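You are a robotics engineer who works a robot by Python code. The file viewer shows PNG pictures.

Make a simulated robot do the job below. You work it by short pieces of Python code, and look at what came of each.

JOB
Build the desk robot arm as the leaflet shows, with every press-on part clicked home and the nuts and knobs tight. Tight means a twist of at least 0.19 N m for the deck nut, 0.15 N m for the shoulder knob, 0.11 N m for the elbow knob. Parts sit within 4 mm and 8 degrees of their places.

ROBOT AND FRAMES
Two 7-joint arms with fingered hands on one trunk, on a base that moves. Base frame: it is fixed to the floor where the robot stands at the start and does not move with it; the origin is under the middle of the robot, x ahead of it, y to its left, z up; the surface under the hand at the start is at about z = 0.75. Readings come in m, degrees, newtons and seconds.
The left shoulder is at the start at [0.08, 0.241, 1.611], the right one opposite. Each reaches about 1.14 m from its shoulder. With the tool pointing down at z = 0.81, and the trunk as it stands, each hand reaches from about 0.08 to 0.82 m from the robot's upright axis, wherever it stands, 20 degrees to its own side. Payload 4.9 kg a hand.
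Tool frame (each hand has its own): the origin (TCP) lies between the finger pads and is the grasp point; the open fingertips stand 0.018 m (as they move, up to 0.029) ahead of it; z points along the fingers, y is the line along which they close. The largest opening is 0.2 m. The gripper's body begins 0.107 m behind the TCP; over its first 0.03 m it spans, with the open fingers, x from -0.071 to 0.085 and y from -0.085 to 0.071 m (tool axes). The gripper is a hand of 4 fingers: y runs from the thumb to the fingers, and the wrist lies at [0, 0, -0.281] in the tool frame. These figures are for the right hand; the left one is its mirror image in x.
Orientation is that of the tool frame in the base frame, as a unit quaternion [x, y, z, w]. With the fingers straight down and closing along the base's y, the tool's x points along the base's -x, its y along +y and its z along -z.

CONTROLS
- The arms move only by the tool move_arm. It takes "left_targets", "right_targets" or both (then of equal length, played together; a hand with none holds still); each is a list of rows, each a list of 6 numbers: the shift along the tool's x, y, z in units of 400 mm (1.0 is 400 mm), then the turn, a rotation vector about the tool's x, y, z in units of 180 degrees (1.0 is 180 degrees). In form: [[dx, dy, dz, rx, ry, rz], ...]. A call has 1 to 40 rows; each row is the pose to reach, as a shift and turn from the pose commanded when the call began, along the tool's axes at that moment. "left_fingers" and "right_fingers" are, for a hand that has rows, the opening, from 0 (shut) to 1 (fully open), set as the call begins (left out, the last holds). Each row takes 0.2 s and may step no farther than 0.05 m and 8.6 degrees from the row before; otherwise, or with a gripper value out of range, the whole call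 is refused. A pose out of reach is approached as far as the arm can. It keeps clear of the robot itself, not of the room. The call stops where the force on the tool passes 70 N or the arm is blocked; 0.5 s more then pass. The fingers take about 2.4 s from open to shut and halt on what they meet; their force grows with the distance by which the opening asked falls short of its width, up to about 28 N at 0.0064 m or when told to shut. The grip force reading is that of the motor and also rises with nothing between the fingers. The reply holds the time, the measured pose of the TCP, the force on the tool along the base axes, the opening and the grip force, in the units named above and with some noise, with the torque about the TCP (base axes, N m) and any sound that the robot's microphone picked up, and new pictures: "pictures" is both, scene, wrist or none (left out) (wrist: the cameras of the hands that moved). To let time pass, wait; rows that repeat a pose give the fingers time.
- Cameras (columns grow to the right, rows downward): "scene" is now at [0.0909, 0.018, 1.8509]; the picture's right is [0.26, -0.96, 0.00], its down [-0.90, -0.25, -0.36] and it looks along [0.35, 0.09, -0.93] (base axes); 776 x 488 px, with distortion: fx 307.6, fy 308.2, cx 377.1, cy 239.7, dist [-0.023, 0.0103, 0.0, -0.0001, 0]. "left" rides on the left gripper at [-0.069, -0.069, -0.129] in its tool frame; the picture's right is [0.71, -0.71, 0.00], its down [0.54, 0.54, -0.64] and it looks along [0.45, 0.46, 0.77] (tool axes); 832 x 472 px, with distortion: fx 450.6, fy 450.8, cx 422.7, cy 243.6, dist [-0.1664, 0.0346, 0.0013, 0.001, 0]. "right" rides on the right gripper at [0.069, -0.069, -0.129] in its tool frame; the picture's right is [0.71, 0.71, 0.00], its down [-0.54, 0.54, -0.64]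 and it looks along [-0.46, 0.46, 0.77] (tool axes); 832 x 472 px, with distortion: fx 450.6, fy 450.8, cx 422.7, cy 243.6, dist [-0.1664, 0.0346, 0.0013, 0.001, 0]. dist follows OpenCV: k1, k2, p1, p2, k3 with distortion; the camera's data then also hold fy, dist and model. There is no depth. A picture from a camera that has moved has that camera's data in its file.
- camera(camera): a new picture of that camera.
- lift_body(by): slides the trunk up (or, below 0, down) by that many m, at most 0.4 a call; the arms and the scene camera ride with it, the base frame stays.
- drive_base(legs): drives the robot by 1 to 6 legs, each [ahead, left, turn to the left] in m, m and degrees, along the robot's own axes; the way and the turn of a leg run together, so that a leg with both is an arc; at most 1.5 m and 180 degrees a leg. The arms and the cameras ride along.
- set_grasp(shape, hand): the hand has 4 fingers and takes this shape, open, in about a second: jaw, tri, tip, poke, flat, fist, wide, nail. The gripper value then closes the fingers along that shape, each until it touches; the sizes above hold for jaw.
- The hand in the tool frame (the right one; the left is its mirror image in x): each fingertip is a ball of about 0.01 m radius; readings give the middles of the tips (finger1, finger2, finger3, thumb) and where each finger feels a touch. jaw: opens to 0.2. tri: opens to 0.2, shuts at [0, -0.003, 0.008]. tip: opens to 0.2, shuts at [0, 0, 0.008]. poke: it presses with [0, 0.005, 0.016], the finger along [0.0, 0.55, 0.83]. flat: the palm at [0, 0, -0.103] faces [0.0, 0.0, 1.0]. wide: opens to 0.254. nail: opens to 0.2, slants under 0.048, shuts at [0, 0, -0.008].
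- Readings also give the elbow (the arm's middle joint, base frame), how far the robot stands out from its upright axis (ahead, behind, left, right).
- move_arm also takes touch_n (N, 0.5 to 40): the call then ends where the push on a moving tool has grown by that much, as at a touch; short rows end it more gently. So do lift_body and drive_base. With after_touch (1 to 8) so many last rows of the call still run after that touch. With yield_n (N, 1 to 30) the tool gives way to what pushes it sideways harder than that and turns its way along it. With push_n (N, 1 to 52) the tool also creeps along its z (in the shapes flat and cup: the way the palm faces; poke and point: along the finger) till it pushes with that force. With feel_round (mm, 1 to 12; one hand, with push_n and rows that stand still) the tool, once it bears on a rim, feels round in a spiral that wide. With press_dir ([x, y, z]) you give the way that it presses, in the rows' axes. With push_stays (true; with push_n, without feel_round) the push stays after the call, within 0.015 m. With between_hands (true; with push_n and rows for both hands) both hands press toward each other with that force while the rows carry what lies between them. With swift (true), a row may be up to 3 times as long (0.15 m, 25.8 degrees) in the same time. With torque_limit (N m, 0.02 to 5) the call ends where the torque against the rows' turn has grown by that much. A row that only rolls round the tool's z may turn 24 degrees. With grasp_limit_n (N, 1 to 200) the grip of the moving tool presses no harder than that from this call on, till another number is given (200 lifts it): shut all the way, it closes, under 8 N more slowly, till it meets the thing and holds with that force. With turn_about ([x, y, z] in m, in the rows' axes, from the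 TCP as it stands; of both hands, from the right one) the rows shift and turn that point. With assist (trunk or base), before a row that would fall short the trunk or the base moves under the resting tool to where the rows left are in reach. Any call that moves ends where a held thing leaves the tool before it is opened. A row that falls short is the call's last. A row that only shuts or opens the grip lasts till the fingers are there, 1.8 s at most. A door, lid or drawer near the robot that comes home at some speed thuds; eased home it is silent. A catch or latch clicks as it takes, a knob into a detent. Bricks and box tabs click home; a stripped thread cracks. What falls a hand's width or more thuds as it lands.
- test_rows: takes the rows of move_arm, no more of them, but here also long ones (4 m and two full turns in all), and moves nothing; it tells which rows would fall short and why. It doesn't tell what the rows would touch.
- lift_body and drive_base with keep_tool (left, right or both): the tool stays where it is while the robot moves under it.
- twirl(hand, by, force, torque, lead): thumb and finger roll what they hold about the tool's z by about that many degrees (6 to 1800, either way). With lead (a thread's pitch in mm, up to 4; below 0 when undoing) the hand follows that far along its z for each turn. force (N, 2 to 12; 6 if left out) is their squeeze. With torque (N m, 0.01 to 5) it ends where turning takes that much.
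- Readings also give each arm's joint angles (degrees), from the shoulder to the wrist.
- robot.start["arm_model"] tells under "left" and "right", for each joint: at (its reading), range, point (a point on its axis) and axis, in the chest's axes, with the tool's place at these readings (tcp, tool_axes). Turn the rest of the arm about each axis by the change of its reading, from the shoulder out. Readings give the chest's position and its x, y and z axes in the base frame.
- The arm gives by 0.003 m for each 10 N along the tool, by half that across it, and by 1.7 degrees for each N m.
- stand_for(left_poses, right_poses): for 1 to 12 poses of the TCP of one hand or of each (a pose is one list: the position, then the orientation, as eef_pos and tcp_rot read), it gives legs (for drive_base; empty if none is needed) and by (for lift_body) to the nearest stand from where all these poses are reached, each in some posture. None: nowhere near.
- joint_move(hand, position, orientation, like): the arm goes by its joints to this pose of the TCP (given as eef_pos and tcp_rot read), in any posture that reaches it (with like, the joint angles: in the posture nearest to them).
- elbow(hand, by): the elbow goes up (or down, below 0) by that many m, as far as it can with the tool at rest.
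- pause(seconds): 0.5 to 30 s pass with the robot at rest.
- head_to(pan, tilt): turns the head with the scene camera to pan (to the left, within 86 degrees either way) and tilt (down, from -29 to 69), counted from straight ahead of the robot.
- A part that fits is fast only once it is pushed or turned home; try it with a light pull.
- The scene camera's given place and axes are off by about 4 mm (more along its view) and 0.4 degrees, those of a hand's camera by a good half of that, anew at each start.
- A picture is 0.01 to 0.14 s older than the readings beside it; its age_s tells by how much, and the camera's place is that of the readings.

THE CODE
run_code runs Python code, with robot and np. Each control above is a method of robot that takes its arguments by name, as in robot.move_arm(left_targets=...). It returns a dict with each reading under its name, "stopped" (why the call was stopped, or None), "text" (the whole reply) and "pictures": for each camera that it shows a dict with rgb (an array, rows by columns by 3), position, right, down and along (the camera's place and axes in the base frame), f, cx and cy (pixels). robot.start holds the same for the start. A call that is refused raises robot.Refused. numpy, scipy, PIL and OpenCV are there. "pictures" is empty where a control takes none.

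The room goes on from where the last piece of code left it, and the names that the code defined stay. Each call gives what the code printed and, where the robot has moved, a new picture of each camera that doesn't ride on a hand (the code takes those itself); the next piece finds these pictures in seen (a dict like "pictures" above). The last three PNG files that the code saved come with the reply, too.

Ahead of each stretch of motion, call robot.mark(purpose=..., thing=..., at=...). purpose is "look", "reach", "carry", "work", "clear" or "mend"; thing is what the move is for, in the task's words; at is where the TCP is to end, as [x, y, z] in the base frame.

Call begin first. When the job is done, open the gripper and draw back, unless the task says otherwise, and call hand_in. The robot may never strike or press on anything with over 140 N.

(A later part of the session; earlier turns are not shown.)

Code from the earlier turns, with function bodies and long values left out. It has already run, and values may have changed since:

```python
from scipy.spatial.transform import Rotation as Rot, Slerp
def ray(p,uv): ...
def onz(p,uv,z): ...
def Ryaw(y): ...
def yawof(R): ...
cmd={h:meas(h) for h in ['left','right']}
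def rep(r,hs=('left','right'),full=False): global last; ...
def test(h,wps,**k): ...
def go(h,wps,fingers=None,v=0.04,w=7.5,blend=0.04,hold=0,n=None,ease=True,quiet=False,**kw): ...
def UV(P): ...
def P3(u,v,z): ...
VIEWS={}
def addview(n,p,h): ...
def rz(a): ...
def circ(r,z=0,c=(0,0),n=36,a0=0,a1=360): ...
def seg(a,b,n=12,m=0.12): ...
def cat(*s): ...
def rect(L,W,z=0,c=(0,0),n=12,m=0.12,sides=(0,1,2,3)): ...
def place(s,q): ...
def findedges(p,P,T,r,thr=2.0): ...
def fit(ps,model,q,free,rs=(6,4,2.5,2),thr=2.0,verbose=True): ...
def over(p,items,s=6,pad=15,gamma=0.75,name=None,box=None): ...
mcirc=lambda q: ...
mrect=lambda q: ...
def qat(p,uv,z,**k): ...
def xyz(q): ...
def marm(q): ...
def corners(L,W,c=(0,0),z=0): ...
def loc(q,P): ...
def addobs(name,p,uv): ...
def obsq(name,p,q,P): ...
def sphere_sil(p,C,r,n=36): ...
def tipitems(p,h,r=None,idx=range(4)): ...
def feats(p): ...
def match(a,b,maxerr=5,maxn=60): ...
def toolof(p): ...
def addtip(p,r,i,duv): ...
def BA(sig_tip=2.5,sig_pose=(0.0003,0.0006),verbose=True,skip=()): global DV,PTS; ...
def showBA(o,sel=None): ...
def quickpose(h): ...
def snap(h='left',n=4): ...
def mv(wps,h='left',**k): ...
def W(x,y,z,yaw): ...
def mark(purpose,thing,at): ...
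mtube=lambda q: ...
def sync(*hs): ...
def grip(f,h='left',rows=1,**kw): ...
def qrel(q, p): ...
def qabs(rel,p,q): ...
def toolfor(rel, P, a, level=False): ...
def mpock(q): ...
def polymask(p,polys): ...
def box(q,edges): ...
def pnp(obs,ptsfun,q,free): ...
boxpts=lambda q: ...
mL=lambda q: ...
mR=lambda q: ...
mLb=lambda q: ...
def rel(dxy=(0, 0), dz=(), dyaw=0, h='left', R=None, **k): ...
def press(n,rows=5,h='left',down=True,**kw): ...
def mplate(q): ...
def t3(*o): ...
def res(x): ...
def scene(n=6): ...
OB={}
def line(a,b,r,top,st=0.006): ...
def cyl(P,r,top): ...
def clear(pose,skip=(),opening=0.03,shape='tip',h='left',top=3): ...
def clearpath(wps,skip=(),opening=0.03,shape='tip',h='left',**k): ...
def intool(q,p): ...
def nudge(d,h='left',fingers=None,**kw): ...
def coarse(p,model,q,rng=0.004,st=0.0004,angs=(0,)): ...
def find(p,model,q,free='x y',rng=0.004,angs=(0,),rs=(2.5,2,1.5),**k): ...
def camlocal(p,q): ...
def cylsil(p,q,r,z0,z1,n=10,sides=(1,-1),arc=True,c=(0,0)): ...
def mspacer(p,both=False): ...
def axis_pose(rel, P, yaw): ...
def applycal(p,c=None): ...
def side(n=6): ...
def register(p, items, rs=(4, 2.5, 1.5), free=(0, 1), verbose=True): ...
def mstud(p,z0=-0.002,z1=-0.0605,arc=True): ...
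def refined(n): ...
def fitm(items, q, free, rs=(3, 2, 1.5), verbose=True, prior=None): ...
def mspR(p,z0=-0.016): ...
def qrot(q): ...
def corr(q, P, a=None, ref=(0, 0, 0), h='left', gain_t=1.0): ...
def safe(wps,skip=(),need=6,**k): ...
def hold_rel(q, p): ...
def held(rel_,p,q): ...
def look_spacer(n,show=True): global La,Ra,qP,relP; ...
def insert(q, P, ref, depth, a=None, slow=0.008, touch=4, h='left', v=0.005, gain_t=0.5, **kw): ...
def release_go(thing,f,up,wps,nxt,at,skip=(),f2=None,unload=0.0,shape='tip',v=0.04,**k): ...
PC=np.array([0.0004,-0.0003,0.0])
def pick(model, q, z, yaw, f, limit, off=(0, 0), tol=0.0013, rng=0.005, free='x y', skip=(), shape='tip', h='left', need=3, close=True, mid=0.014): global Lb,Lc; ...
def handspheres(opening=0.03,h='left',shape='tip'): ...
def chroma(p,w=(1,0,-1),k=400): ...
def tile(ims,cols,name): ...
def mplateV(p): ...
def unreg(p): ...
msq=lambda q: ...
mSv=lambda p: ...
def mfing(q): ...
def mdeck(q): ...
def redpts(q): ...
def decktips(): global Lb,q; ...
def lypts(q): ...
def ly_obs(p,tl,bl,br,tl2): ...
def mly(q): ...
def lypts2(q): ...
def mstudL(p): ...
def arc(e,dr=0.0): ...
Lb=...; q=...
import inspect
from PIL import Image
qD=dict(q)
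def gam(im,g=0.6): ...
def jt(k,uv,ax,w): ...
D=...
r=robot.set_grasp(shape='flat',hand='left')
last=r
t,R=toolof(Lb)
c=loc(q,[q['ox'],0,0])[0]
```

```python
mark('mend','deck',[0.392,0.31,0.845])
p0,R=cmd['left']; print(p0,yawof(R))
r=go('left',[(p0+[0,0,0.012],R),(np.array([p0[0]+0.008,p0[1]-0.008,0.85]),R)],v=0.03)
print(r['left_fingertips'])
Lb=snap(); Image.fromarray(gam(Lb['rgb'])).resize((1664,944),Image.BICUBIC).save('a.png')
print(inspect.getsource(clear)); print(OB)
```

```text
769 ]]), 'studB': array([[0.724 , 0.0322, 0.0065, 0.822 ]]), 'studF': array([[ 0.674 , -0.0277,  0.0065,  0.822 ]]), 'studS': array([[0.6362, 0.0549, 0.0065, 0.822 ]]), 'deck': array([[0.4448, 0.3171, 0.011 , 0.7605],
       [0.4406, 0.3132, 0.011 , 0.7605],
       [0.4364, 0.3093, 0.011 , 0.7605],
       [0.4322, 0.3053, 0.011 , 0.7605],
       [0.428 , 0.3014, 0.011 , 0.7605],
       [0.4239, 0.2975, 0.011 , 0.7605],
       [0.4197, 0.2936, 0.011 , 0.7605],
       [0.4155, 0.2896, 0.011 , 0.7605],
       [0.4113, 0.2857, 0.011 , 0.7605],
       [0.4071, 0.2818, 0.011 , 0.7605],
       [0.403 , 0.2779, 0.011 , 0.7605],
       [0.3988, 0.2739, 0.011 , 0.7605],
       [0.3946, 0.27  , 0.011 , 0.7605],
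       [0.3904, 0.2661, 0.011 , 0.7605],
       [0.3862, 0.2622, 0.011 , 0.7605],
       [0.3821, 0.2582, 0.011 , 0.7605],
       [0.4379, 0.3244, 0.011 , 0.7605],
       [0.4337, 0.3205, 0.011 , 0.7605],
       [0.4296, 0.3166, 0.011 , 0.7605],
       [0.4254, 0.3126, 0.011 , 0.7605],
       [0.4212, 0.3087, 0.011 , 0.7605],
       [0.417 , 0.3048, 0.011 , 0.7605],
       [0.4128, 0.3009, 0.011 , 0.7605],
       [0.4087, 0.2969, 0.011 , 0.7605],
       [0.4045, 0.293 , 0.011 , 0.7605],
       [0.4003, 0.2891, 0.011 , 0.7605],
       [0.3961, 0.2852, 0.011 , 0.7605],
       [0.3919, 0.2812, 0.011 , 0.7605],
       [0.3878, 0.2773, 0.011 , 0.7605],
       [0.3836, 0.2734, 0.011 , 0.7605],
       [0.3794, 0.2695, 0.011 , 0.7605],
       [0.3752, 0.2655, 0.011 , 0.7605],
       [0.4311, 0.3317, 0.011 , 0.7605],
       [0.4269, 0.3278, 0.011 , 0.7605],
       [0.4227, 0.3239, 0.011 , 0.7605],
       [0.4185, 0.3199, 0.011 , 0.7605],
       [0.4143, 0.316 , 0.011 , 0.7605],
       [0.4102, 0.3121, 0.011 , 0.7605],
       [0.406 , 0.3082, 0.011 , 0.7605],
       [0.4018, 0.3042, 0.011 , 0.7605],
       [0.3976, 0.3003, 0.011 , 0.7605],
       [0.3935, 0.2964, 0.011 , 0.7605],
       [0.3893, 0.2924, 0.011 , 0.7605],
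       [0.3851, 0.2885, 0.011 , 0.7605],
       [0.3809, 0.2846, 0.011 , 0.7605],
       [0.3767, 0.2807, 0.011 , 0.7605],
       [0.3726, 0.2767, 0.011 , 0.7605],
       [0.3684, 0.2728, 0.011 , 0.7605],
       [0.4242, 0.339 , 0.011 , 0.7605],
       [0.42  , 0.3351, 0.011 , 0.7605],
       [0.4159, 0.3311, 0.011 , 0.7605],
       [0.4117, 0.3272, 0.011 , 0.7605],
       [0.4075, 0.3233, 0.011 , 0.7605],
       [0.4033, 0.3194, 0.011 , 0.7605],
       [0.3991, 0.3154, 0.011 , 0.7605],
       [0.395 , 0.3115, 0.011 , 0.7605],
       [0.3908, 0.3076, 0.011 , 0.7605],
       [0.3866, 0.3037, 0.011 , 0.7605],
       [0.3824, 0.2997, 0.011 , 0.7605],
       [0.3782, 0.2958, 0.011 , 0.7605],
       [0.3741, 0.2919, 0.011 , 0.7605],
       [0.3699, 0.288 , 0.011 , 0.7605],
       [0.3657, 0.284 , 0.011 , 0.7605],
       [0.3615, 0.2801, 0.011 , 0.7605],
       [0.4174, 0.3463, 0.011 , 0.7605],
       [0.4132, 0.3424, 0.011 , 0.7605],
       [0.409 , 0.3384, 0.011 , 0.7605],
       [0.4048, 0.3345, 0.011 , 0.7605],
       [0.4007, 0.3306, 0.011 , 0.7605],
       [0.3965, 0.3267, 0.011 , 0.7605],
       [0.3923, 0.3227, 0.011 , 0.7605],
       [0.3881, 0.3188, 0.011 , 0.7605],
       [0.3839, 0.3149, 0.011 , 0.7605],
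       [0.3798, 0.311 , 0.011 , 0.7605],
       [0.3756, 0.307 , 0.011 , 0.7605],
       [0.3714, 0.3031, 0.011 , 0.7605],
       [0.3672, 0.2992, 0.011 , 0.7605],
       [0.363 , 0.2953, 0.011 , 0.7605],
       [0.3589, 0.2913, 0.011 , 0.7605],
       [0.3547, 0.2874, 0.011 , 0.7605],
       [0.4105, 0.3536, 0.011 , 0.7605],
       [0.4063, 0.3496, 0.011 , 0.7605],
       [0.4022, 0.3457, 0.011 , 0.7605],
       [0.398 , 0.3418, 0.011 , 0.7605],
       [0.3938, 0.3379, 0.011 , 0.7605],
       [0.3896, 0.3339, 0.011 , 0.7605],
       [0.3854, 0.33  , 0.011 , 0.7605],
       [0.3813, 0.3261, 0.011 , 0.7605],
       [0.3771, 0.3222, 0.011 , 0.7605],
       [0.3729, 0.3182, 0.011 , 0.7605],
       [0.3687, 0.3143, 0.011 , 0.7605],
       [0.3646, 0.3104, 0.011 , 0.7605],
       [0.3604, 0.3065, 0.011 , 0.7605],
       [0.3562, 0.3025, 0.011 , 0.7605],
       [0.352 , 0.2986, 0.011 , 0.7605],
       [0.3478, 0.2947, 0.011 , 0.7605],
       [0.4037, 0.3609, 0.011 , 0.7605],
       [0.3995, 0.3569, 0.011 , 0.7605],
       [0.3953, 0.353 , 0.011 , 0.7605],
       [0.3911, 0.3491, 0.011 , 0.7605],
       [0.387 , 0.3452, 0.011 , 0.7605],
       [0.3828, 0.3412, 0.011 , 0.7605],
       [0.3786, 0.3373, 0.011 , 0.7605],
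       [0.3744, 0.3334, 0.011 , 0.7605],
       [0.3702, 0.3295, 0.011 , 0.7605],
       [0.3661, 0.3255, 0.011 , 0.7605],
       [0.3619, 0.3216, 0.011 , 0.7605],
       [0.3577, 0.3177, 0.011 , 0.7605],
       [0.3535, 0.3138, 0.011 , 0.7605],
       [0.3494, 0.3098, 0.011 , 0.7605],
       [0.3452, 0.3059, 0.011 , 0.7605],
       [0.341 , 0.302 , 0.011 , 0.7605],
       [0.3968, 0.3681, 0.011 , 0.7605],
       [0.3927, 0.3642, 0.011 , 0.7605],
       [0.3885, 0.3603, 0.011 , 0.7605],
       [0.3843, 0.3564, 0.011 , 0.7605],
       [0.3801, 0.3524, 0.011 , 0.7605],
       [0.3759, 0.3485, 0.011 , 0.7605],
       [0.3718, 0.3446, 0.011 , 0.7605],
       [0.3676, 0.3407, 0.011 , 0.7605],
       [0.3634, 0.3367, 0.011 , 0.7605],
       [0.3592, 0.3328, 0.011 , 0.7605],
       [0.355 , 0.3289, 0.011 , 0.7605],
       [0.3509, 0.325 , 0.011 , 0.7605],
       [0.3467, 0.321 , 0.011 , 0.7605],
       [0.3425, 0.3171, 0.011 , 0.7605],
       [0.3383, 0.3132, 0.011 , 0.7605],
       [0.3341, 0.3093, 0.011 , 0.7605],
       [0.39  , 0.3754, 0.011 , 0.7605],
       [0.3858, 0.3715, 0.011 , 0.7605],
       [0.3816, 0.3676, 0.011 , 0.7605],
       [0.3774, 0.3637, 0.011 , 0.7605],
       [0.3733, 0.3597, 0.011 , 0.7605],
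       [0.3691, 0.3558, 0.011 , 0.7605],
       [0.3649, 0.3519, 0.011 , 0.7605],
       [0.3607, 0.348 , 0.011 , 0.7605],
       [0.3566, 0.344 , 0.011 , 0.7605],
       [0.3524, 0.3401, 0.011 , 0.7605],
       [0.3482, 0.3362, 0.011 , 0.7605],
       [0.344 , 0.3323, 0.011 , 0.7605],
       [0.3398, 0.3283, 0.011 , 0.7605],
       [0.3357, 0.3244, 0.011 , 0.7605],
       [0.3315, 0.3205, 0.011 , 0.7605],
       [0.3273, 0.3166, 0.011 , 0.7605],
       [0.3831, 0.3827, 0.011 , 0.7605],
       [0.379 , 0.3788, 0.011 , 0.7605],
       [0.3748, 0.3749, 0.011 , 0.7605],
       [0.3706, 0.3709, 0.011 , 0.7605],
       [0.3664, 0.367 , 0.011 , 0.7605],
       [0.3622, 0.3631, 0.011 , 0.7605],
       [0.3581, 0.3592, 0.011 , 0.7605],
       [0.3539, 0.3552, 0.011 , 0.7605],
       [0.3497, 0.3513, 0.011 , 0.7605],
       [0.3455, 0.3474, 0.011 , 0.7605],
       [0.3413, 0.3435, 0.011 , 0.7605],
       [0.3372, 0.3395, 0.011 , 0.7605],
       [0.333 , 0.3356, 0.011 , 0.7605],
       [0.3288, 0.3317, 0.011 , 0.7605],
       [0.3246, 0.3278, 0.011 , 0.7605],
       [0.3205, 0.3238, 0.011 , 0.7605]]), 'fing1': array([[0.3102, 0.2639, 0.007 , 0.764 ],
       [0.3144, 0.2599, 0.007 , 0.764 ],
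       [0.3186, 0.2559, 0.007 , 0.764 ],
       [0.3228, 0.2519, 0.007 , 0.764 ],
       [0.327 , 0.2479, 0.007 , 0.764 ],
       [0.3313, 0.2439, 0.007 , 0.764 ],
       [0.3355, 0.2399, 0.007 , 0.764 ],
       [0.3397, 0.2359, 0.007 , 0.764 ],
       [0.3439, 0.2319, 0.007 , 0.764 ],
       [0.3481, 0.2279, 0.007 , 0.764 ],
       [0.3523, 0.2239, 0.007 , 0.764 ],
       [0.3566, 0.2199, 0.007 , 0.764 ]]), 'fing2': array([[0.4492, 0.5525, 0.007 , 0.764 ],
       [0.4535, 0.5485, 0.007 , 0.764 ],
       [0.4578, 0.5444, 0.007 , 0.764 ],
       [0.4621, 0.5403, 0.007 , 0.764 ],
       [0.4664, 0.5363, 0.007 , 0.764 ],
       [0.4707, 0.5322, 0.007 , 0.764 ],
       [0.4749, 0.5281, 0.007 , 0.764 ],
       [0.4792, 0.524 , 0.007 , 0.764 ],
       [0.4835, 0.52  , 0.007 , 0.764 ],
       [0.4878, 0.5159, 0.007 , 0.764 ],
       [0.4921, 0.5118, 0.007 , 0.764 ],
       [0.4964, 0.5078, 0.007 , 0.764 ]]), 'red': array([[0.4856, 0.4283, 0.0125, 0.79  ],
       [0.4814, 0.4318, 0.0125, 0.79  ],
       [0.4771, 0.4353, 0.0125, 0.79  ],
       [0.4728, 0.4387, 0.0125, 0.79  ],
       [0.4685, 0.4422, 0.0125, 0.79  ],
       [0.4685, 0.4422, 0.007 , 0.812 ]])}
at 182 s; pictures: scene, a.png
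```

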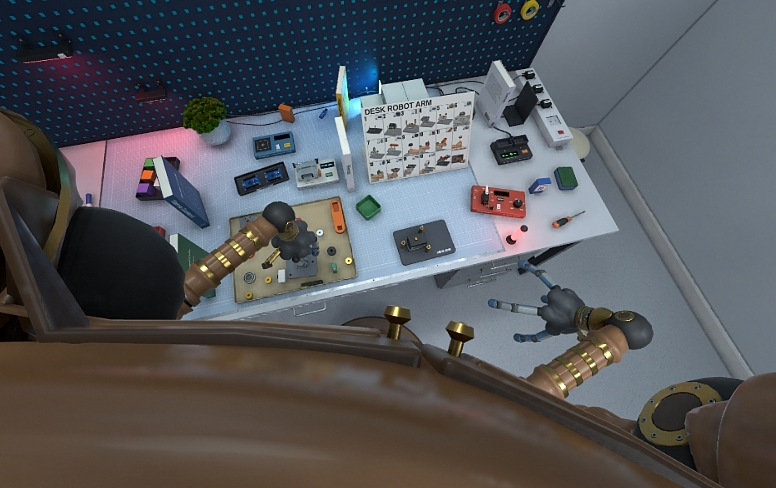

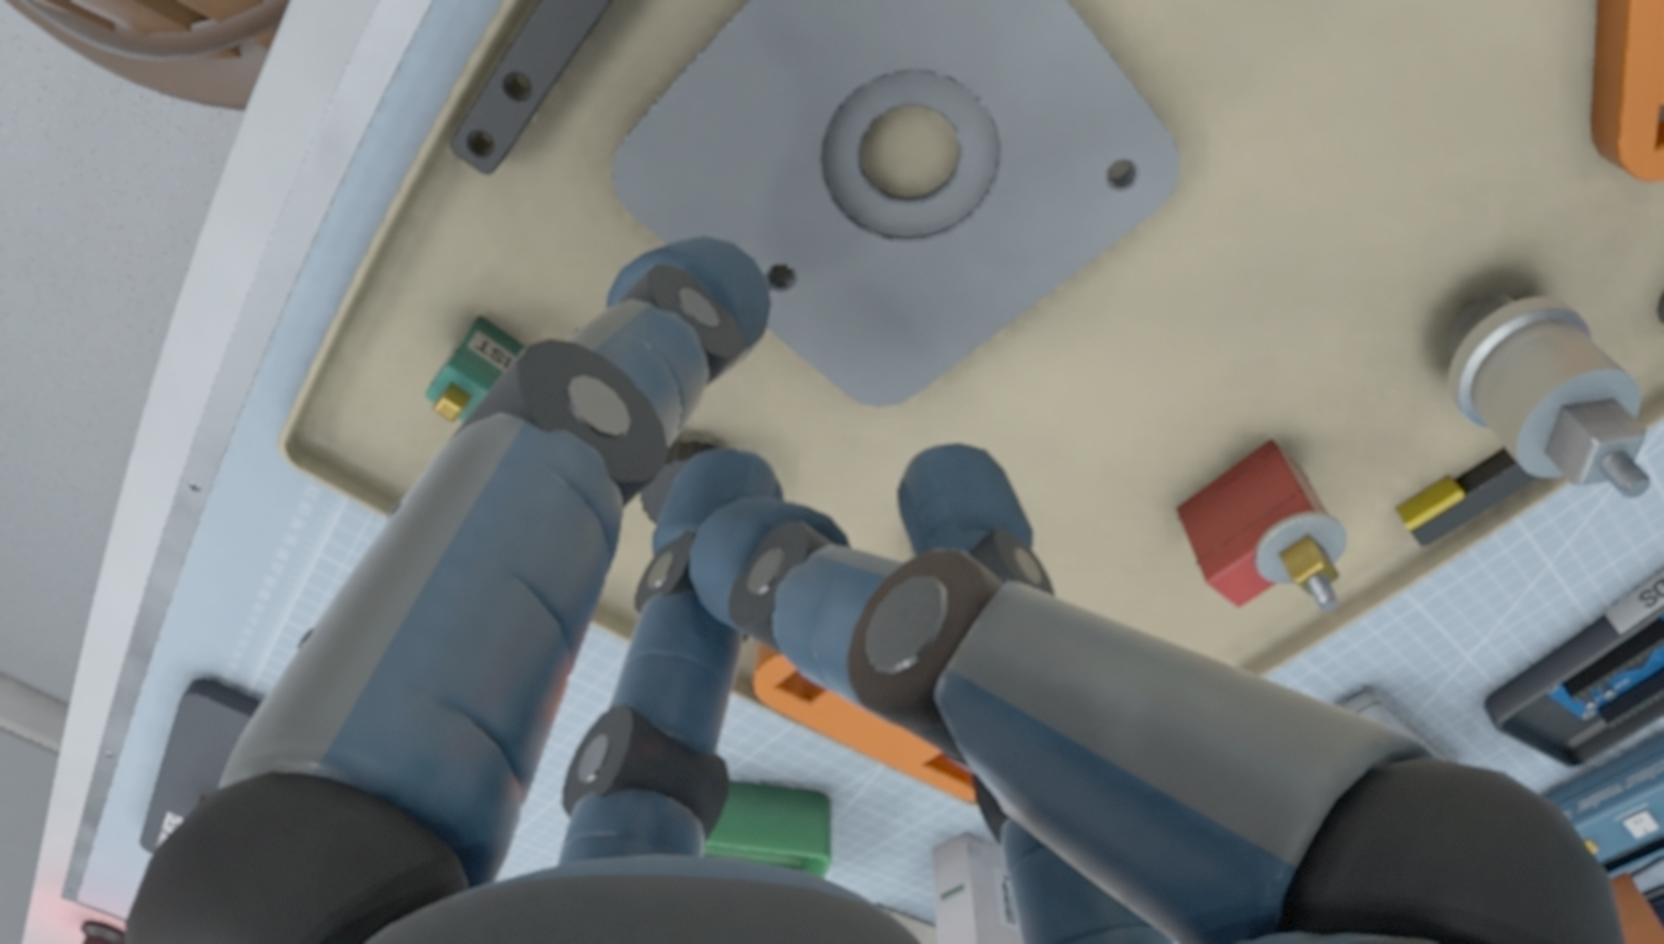

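```python
print(last['left_fingertips'],last['left_eef_pos'])
r=robot.set_grasp(shape='wide',hand='left'); last=r; rep(r,['left']); print(r['left_fingertips'])
Lw=snap()
r=grip(0.48); last=r; print(r['left_fingertips'])
Lb=snap(); Image.fromarray(gam(Lb['rgb'])).resize((1664,944),Image.BICUBIC).save('a.png')
```

```text
[[-0.0308, 0.005, 0.0179], [0.0002, 0.0366, 0.0207], [0.0325, 0.0033, 0.0188], [-0.0003, 0.0304, -0.0121]] [0.3895, 0.3115, 0.8462]
t 182.8 stopped: None
left [0.3893 0.3114 0.846 ] yaw -136.46 z [-0.0011 -0.0026 -1.    ] F [-0.9, 1.0, -0.9] M [0.0, 0.04, 0.01] open 0.2491 grip 0.0
[[-0.135, -0.0005, -0.0074], [0.0002, 0.1337, -0.0061], [0.1354, 0.0004, -0.0062], [0.0001, -0.1319, -0.0084]]
L79 [0.3894 0.3114 0.8468] yaw -136.57 z [-0.0018 -0.0013]
t 185.7 stopped: None
left [0.3894 0.3114 0.8457] yaw -136.46 z [-0.0011 -0.0026 -1.    ] F [-0.4, 0.2, 0.3] M [-0.01, 0.02, 0.0] open 0.1215 grip 0.2
  > left_mean force: [-0.13, 0.07, 0.09]
  > right_mean force: [0.1, -0.05, 0.13]
  > left joints allow a turn about the tool's z of: [170.0, -250.0]
[[-0.0695, 0.0006, 0.0087], [-0.0003, 0.07, 0.0085], [0.07, -0.0001, 0.0091], [-0.0002, -0.0712, 0.0082]]
L80 [0.3895 0.3113 0.8465] yaw -136.57 z [-0.0017 -0.0017]
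at 186 s; pictures: scene, a.png
```

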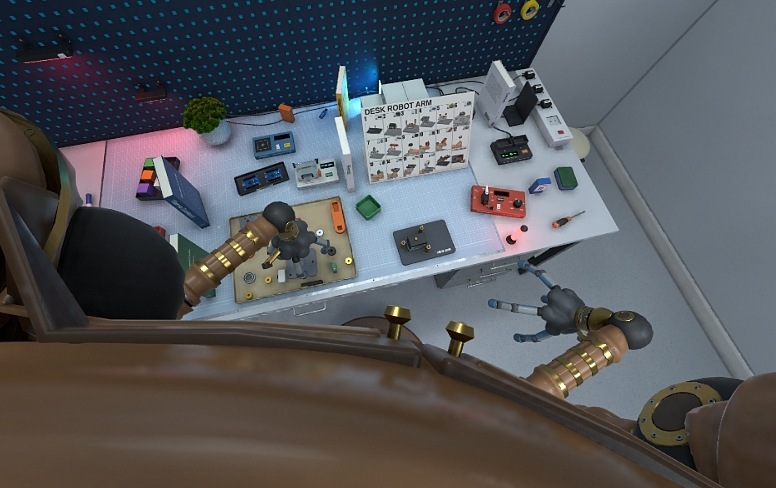

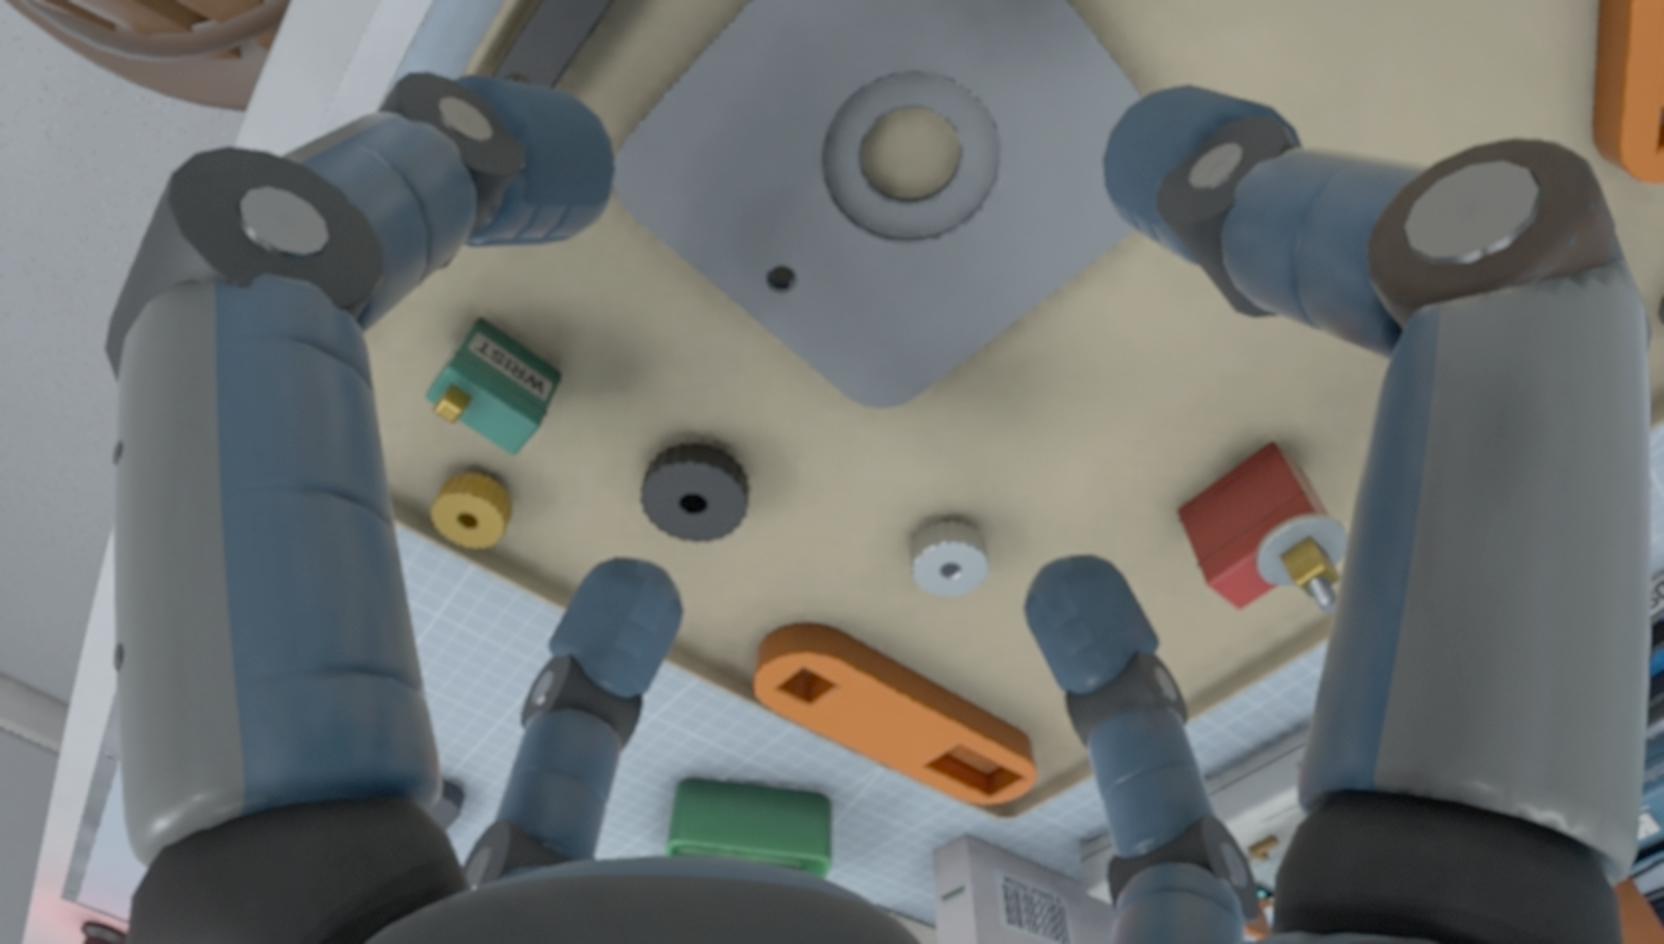

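```python
q0=dict(qD); q0['x']+=0.011;q0['y']-=0.012
q=find(Lw,mdeck,q0,'x y a',rng=0.01); q=find(Lw,mdeck,q,'x y z a')
over(Lw,[(mdeck,q)],s=2,pad=100,name='a.png')
```

```text
{'x': 0.38654, 'y': 0.30468, 'z': 0.76063, 'a': 132.57, 'L': 0.11111, 'W': 0.1059, 'ox': -0.00474, 'rs': 0.02198, 'rh': 0.00377, 'hs': 0.04605} n 27 / 140 med 0.33 in 0.81
{'x': 0.38562, 'y': 0.30552, 'z': 0.76095, 'a': 132.53, 'L': 0.11111, 'W': 0.1059, 'ox': -0.00474, 'rs': 0.02198, 'rh': 0.00377, 'hs': 0.04605} n 26 / 140 med 0.20 in 0.88
at 186 s; pictures: a.png
```

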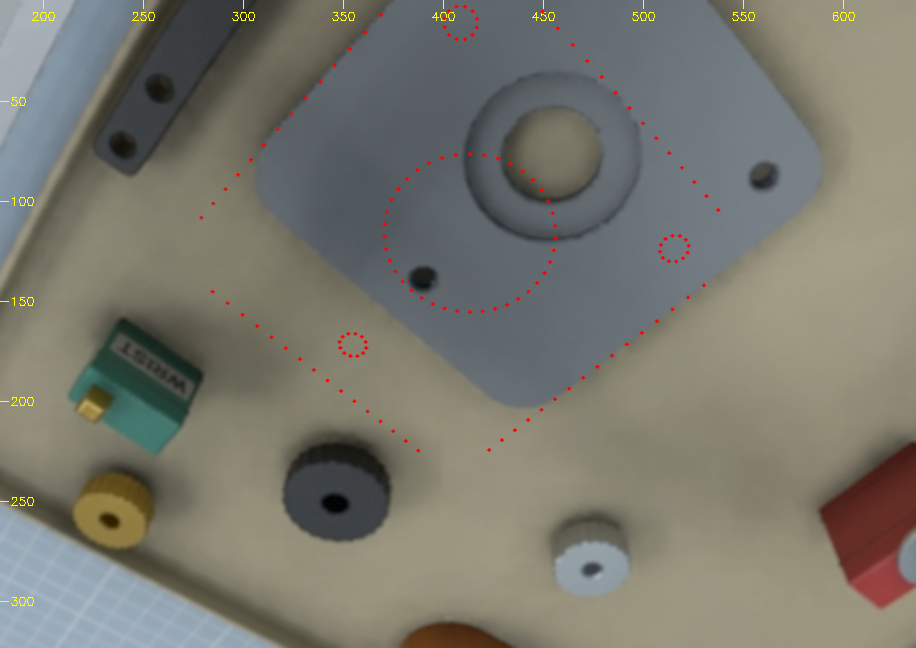

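```python
c=onz(Lw,np.array([[455.5,77.]]),0.7607); q0=dict(qD); q0['x'],q0['y']=c[:2]; q0['a']=131
q=find(Lw,mdeck,q0,'x y a',rng=0.004,angs=(-4,-2,0,2,4)); q=find(Lw,mdeck,q,'x y z a')
def mcorn(q):
    o=[];rc=q['rc']
    for sx,sy,a0 in [(1,1,0),(-1,1,90),(-1,-1,180),(1,-1,270)]:
        o.append(circ(rc,0,(q['ox']+sx*(q['L']/2-rc),sy*(q['W']/2-rc)),8,a0+10,a0+90))
    return cat(*o)
def mdeck2(q): return cat(mdeck(q),mcorn(q))
q['rc']=0.012
q1=find(VIEWS['L75'],mdeck,dict(qD,rc=0.012),'x y z a'); q1=fit(VIEWS['L75'],mcorn,q1,'rc',rs=(5,3,2)); q['rc']=q1['rc']
qD=dict(q)
over(Lw,[(mdeck2,q)],s=2,pad=100,name='a.png')
for sx,sy in [(1,1),(-1,1),(-1,-1),(1,-1)]: print(sx,sy,loc(q,[q['ox']+sx*(q['L']/2-q['rc']),sy*(q['W']/2-q['rc']),0]))
for n,uv,z in [('blackknob',(346,251),0.766),('silver',(474,284),0.766),('nut1',(233,260),0.766),('green shaft',(224,203),0.789),('fing1 hole',(240,72),0.763)]: print(n,onz(Lw,np.array([uv],float),z))
print(list(OB)); 
for k in OB:
    if len(OB[k])<3: print(k,OB[k])
```

```text
{'x': 0.36614, 'y': 0.32668, 'z': 0.76063, 'a': 132.64, 'L': 0.11111, 'W': 0.1059, 'ox': -0.00474, 'rs': 0.02198, 'rh': 0.00377, 'hs': 0.04605} n 114 / 140 med 0.19 in 0.98
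{'x': 0.36612, 'y': 0.32668, 'z': 0.76071, 'a': 132.64, 'L': 0.11111, 'W': 0.1059, 'ox': -0.00474, 'rs': 0.02198, 'rh': 0.00377, 'hs': 0.04605} n 114 / 140 med 0.19 in 0.98
{'x': 0.37895, 'y': 0.32289, 'z': 0.76086, 'a': 133.43, 'L': 0.11111, 'W': 0.1059, 'ox': -0.00474, 'rs': 0.02198, 'rh': 0.00377, 'hs': 0.04605, 'rc': 0.012} n 129 / 140 med 0.21 in 0.86
{'x': 0.37895, 'y': 0.32289, 'z': 0.76086, 'a': 133.43, 'L': 0.11111, 'W': 0.1059, 'ox': -0.00474, 'rs': 0.02198, 'rh': 0.00377, 'hs': 0.04605, 'rc': 0.01451} n 32 / 32 med 0.28 in 0.84
1 1 [[0.3133 0.3273 0.7607]]
-1 1 [[0.3689 0.267  0.7607]]
-1 -1 [[0.4254 0.319  0.7607]]
1 -1 [[0.3698 0.3794 0.7607]]
blackknob [0.4704 0.2598 0.766 ]
silver [0.5018 0.3407 0.766 ]
nut1 [0.476  0.1836 0.766 ]
green shaft [0.4153 0.2052 0.789 ]
fing1 hole [0.3555 0.2216 0.763 ]
['whitebook', 'greenbook', 'bluebook', 'jig', 'boards', 'bin', 'leaflet', 'reddev', 'cam', 'nut1', 'nut2', 'nut3', 'green', 'brg', 'silver', 'black', 'palm', 'turret', 'uarm', 'fore', 'studB', 'studF', 'studS', 'deck', 'fing1', 'fing2', 'red']
bin [[0.6836 0.265  0.047  0.792 ]]
nut1 [[0.4755 0.1859 0.013  0.767 ]]
nut2 [[0.2542 0.3795 0.013  0.767 ]]
nut3 [[0.1724 0.3965 0.013  0.767 ]]
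brg [[0.2238 0.4416 0.02   0.769 ]]
silver [[0.5028 0.3421 0.0125 0.768 ]]
black [[0.4702 0.2624 0.0165 0.768 ]]
palm [[0.3794 0.5939 0.012  0.782 ]]
turret [[0.4203 0.5    0.021  0.805 ]
 [0.4203 0.5    0.011  0.829 ]]
studB [[0.724  0.0322 0.0065 0.822 ]]
studF [[ 0.674  -0.0277  0.0065  0.822 ]]
studS [[0.6362 0.0549 0.0065 0.822 ]]
at 186 s; pictures: a.png
```

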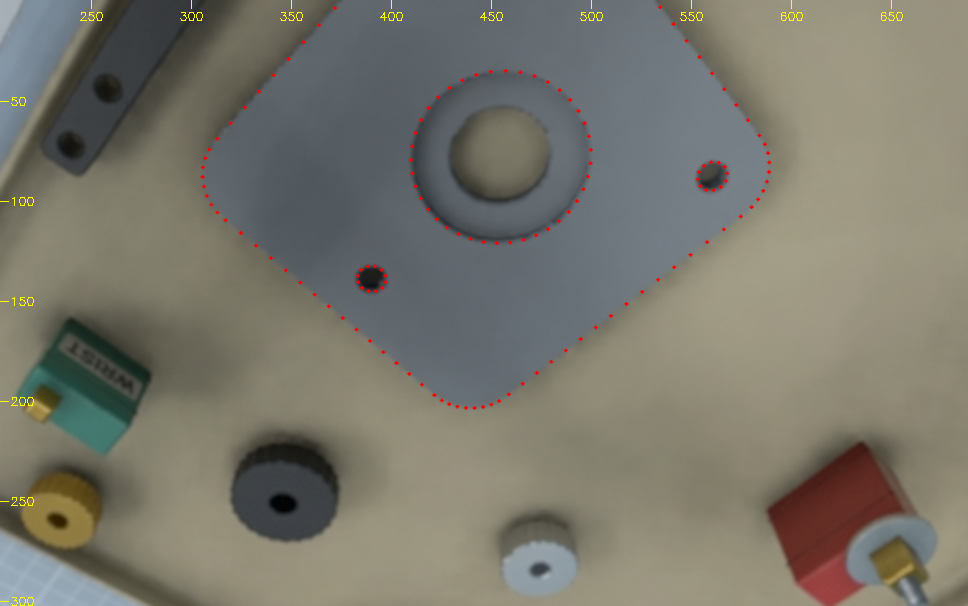

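```python
FR=[0.01,0.04,0.068,0.11,0.135,0.145]
def fingerpts(r):
    I=lambda v: np.interp(r,FR,v)/1000
    return [(r,I([8,8,8,8,-7,-12])),(I([29,57,83,107,121,128]),I([-11,-9,-12,-16,-26,-30])),(I([51,73,88,93,98,100]),I([-46,-48,-52,-55,-60,-62])),(0.056,-0.11)]
def handspheres(opening=0.03,h='left',shape='tip'):
    S=[]
    def ch(pts,r0,r1):
        for t in np.linspace(0,1,7): S.append([*(np.array(pts[0])*(1-t)+np.array(pts[1])*t),r0*(1-t)+r1*t])
    def fing(r,d):
        P=[(d[0]*a,d[1]*a,z) for a,z in fingerpts(r)]; rr=[0.011,0.012,0.0145,0.016]
        for i in range(3): ch(P[i:i+2],rr[i],rr[i+1])
    o=opening/2+0.01
    for sgn in (1,-1):
        fing(o,(0,sgn))
        if shape in('tip','creep'):
            fing(0.145,(sgn,0)); fing(0.128,(sgn,0))
            if shape=='creep': fing(0.112,(sgn,0))
        else: fing(o,(sgn,0))
    for a in range(0,360,45): S.append([0.04*np.cos(np.radians(a)),0.04*np.sin(np.radians(a)),-0.135,0.03])
    ch([(0,0,-0.17),(0,0,-0.3)],0.045,0.045)
    S.append([-0.075 if h=='left' else 0.075,-0.075,-0.14,0.025])
    return np.array(S)
def deckOB(q):
    P=[(q['ox']+a,b,0) for a in np.linspace(-0.045,0.045,9) for b in np.linspace(-0.042,0.042,9) if abs(a)+abs(b)<0.086]
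    P=loc(q,P); OB['deck']=np.c_[P[:,:2],np.full(len(P),0.011),P[:,2]]
deckOB(qD)
cA=loc(qD,[qD['ox']-(qD['L']/2-qD['rc']),(qD['W']/2-qD['rc']),0])[0]; cB=loc(qD,[qD['ox']+(qD['L']/2-qD['rc']),-(qD['W']/2-qD['rc']),0])[0]
ch_=(cB-cA)/np.linalg.norm(cB-cA); nA=np.array([ch_[1],-ch_[0],0]); cm=(cA+cB)/2
psi=np.degrees(np.arctan2(nA[1],nA[0]))-135
RA_=Rot.from_rotvec(-ch_*np.radians(11))*Ryaw(psi); print(psi,RA_.apply([0,0,1]),RA_.apply([1,1,0]))
def poseA(zmid,r=0.118,off=-0.007):
    m=np.array([-r/2,-r/2,0.0035]); return (np.array([*(cm+nA*off)[:2],zmid])-RA_.apply(m),RA_)
T=poseA(0.763); print(T[0])
for op in (0.216,0.18,0.14,0.1,0.06,0.02): print(op,clear(T,skip=('deck',) if op<0.2 else (),opening=op,shape='jaw',top=4))
sync('left'); T1=poseA(0.80);T2=poseA(0.772)
print(clearpath([T1,T2],opening=0.216,shape='jaw'))
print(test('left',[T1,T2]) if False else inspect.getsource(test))
```

```text
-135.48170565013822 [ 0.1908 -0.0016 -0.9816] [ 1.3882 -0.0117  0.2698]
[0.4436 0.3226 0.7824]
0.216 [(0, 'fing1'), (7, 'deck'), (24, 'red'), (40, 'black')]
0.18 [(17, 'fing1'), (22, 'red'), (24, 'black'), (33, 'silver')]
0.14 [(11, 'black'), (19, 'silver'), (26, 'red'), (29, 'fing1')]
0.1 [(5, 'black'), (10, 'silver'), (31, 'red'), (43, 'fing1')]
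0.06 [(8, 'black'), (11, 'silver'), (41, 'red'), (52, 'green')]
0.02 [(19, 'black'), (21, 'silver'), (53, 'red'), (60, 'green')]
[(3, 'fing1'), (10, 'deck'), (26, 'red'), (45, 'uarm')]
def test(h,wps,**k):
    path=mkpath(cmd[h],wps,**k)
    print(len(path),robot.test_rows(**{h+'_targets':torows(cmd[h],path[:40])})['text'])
at 186 s; pictures: none, as the robot has not moved
```

```python
mark('reach','deck',T[0])
r=go('left',[T1,T2],fingers=0.855,v=0.025,blend=0.015,hold=1)
print(r['left_fingertips'])
def deckA(free='x y z a',rng=0.004,angs=(0,),q0=None):
    global q,Lb
    Lb=snap(); q=find(Lb,mdeck2,q0 or qD,free,rng=rng,angs=angs); t,R=toolof(Lb)
    tips=t+R.apply(np.array(last['left_fingertips'])+PC)
    a=loc(q,[q['ox']-(q['L']/2-q['rc']),(q['W']/2-q['rc']),0])[0]; b=loc(q,[q['ox']+(q['L']/2-q['rc']),-(q['W']/2-q['rc']),0])[0]
    e=(b-a)/np.linalg.norm(b-a); n=np.cross(e,[0,0,1]); n/=np.linalg.norm(n); u=np.cross(n,e)
    print('finger1 from corner centre (along, toward axis, up) mm',np.array([e,n,u])@(tips[0]-a)*1000,' thumb',np.array([e,n,u])@(tips[3]-b)*1000)
    over(Lb,[(mdeck2,q)],s=2,box=(0,0,832,472),name='a.png')
deckA()
```

```text
t 187.6 stopped: None
left [0.4431 0.3221 0.7903] yaw -136.17 z [ 0.1936 -0.0005 -0.9811] F [-0.4, 0.3, 0.3] M [0.0, 0.01, -0.02] open 0.2162 grip 0.1
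  > left joints allow a turn about the tool's z of: [170.0, -260.0]
[[-0.1179, 0.0002, 0.0032], [0.0006, 0.118, 0.0043], [0.1182, 0.0, 0.0026], [0.0001, -0.1193, 0.0034]]
L81 [0.444  0.3222 0.7904] yaw -136.05 z [ 0.1917 -0.0002]
{'x': 0.36696, 'y': 0.32638, 'z': 0.76118, 'a': 132.58, 'L': 0.11111, 'W': 0.1059, 'ox': -0.00474, 'rs': 0.02198, 'rh': 0.00377, 'hs': 0.04605, 'rc': 0.01451} n 73 / 172 med 0.25 in 0.79
finger1 from corner centre (along, toward axis, up) mm [-26.8014  -7.1419   9.9754]  thumb [28.677  -8.2654  9.8279]
at 188 s; pictures: scene, a.png
```

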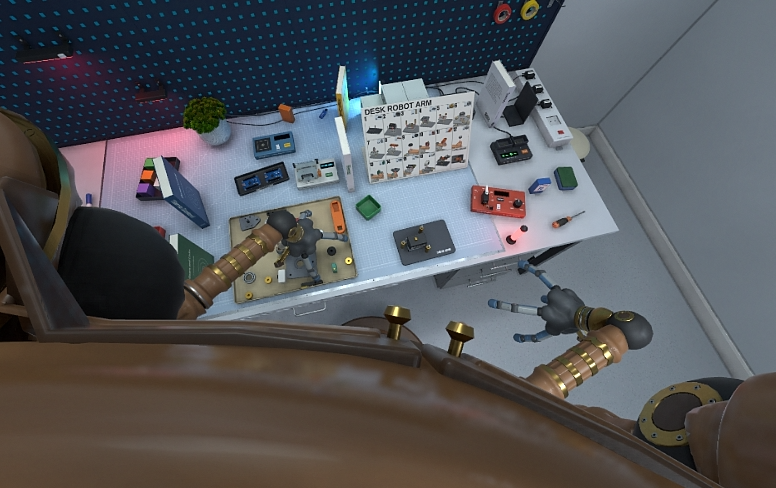

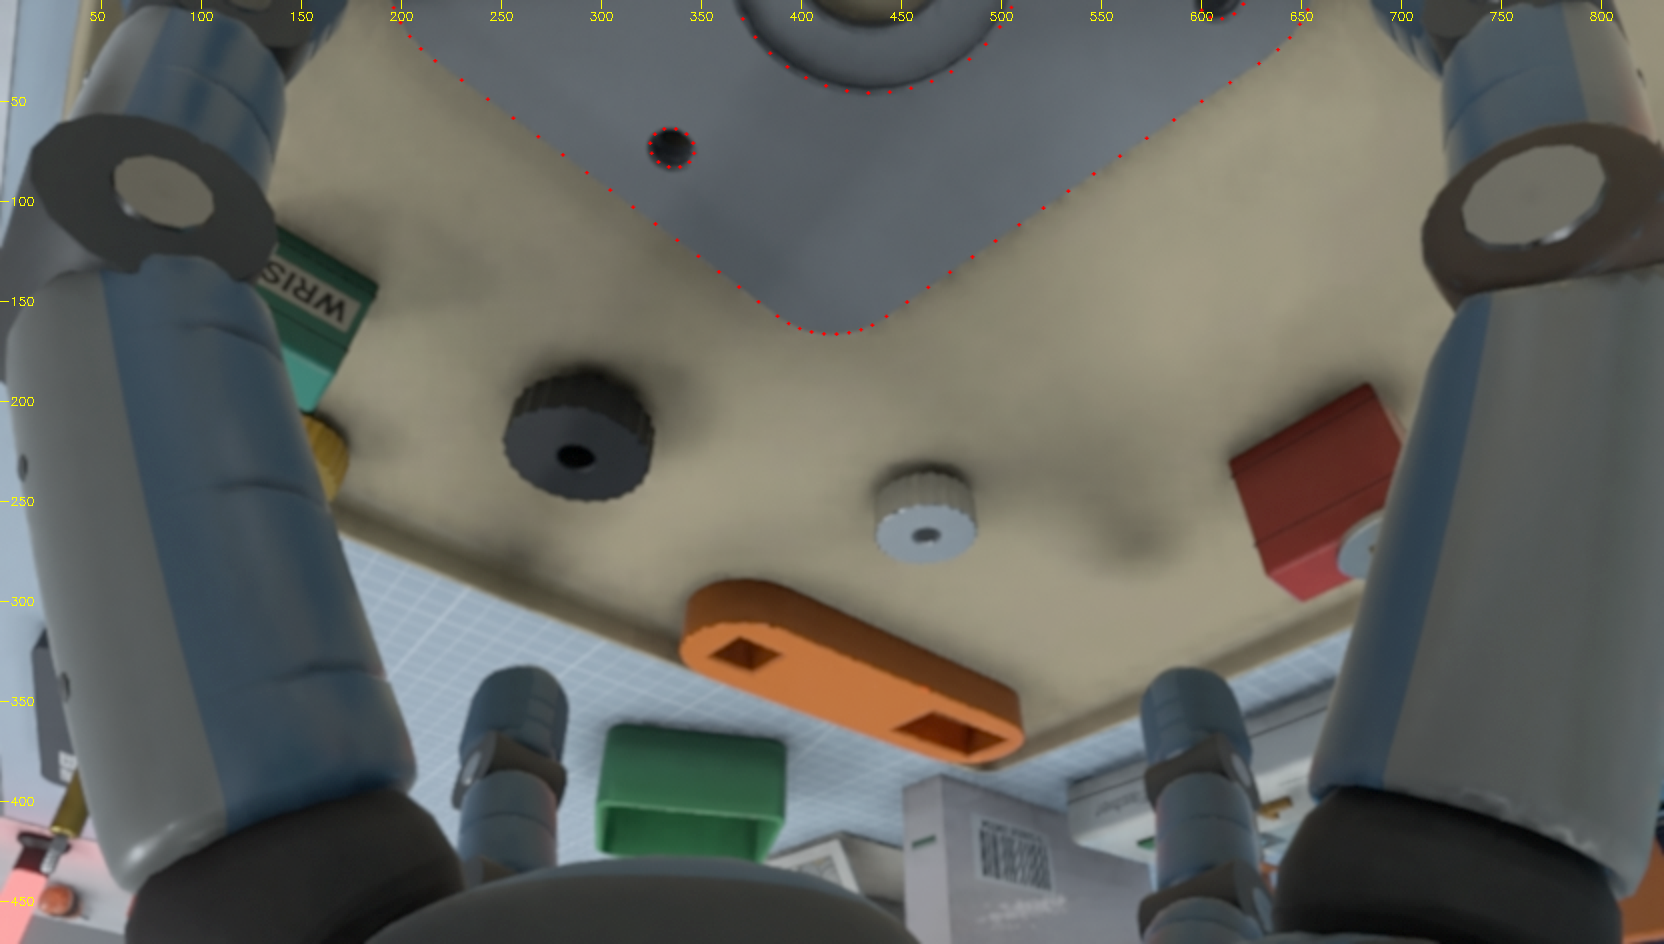

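```python
sync('left')
r=rel((0.0005,-0.0008),[-0.004,-0.007,-0.009,-0.011],n=5,touch_n=2.0)
print(r['left_fingertips'])
deckA()
```

```text
t 189.0 stopped: stopped in row 5 (left hand): the force on the tool changed by as much as was asked; the commanded pose now lies on the row's line, as far along as the tool got
left [0.4449 0.3233 0.7815] yaw -136.12 z [ 0.1912  0.0006 -0.9815] F [-0.3, -0.3, 1.3] M [0.02, 0.03, 0.03] open 0.2171 grip 0.1
  > left_touch: [-, -, -, [-0.0058, -0.1257, 0.0109]]
  > left joints allow a turn about the tool's z of: [170.0, -260.0]
  > stopped in row 5 (left hand): the force on the tool changed by as much as was asked; the commanded pose now lies on the row's line, as far along as the tool got
[[-0.1179, 0.0002, 0.0032], [0.0006, 0.118, 0.0043], [0.1182, 0.0, 0.0026], [0.0003, -0.1181, 0.0035]]
L82 [0.4462 0.3246 0.7823] yaw -136.03 z [0.1897 0.0013]
{'x': 0.36877, 'y': 0.32915, 'z': 0.7599, 'a': 132.56, 'L': 0.11111, 'W': 0.1059, 'ox': -0.00474, 'rs': 0.02198, 'rh': 0.00377, 'hs': 0.04605, 'rc': 0.01451} n 71 / 172 med 0.18 in 0.86
finger1 from corner centre (along, toward axis, up) mm [-27.1688  -6.6616   3.2479]  thumb [27.6029 -6.877   3.4377]
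at 189 s; pictures: scene, a.png
```

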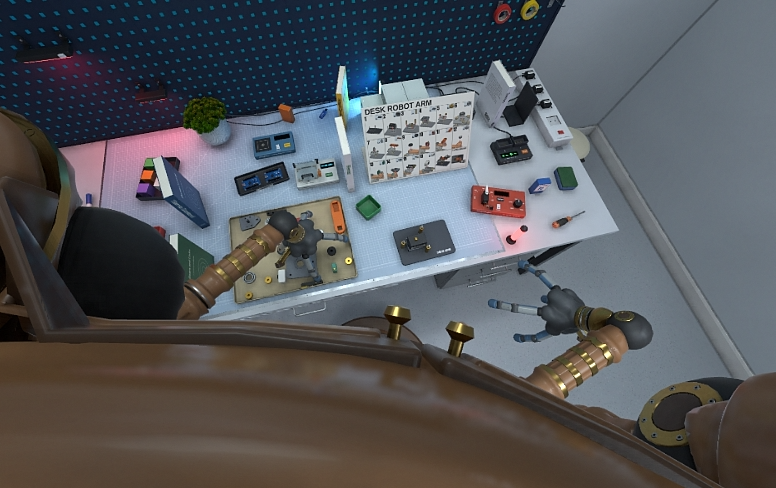

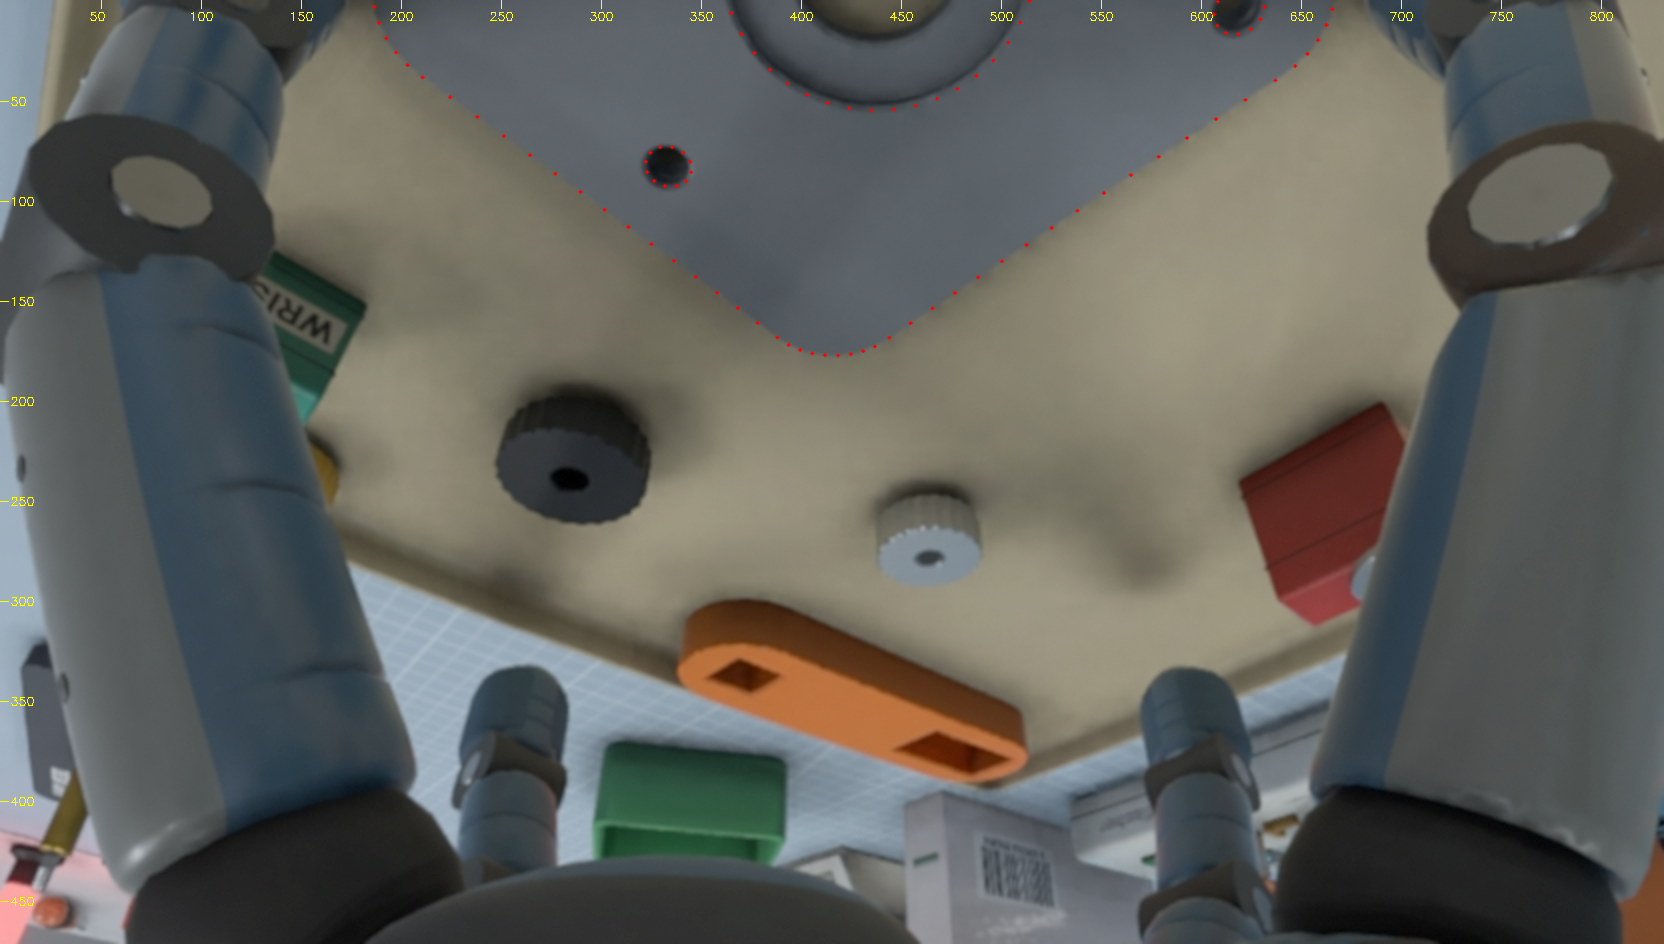

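```python
sync('left'); p0,R0_=cmd['left']
m=p0+R0_.apply([-0.059,-0.059,0.0035]); Rn=Rot.from_rotvec(ch_*np.radians(5.8))*R0_
Tn=(m+[0,0,0.0026]-Rn.apply([-0.059,-0.059,0.0035]),Rn)
print(clear(Tn,skip=('deck',),opening=0.2,shape='jaw'),clear(Tn,skip=('deck',),opening=0.16,shape='jaw'))
r=go('left',[Tn],fingers=0.806,n=3,hold=1)
print(r['left_fingertips'])
deckA(q0=q)
```

```text
[(12, 'fing1'), (23, 'red'), (28, 'uarm')] [(15, 'black'), (23, 'red'), (24, 'silver')]
t 190.3 stopped: None
left [0.4467 0.3202 0.7791] yaw -135.52 z [ 0.0742 -0.002  -0.9972] F [-1.5, 0.5, 1.1] M [0.03, 0.04, -0.04] open 0.1835 grip 1.1
  > left_touch: [[-0.0917, 0.0023, 0.012], -, -, [-0.0034, -0.0983, 0.0121]]
  > left joints allow a turn about the tool's z of: [160.0, -250.0]
[[-0.1016, 0.0034, 0.01], [-0.0005, 0.0855, 0.0133], [0.0866, 0.0006, 0.0132], [-0.0002, -0.1047, 0.0079]]
L83 [0.4469 0.321  0.7797] yaw -135.70 z [ 0.0772 -0.0026]
{'x': 0.37251, 'y': 0.33323, 'z': 0.76054, 'a': 133.51, 'L': 0.11111, 'W': 0.1059, 'ox': -0.00474, 'rs': 0.02198, 'rh': 0.00377, 'hs': 0.04605, 'rc': 0.01451} n 17 / 172 med 0.30 in 0.71
finger1 from corner centre (along, toward axis, up) mm [-25.5878   1.3551   4.0101]  thumb [10.1577 -0.9345  5.4711]
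at 190 s; pictures: scene, a.png
```

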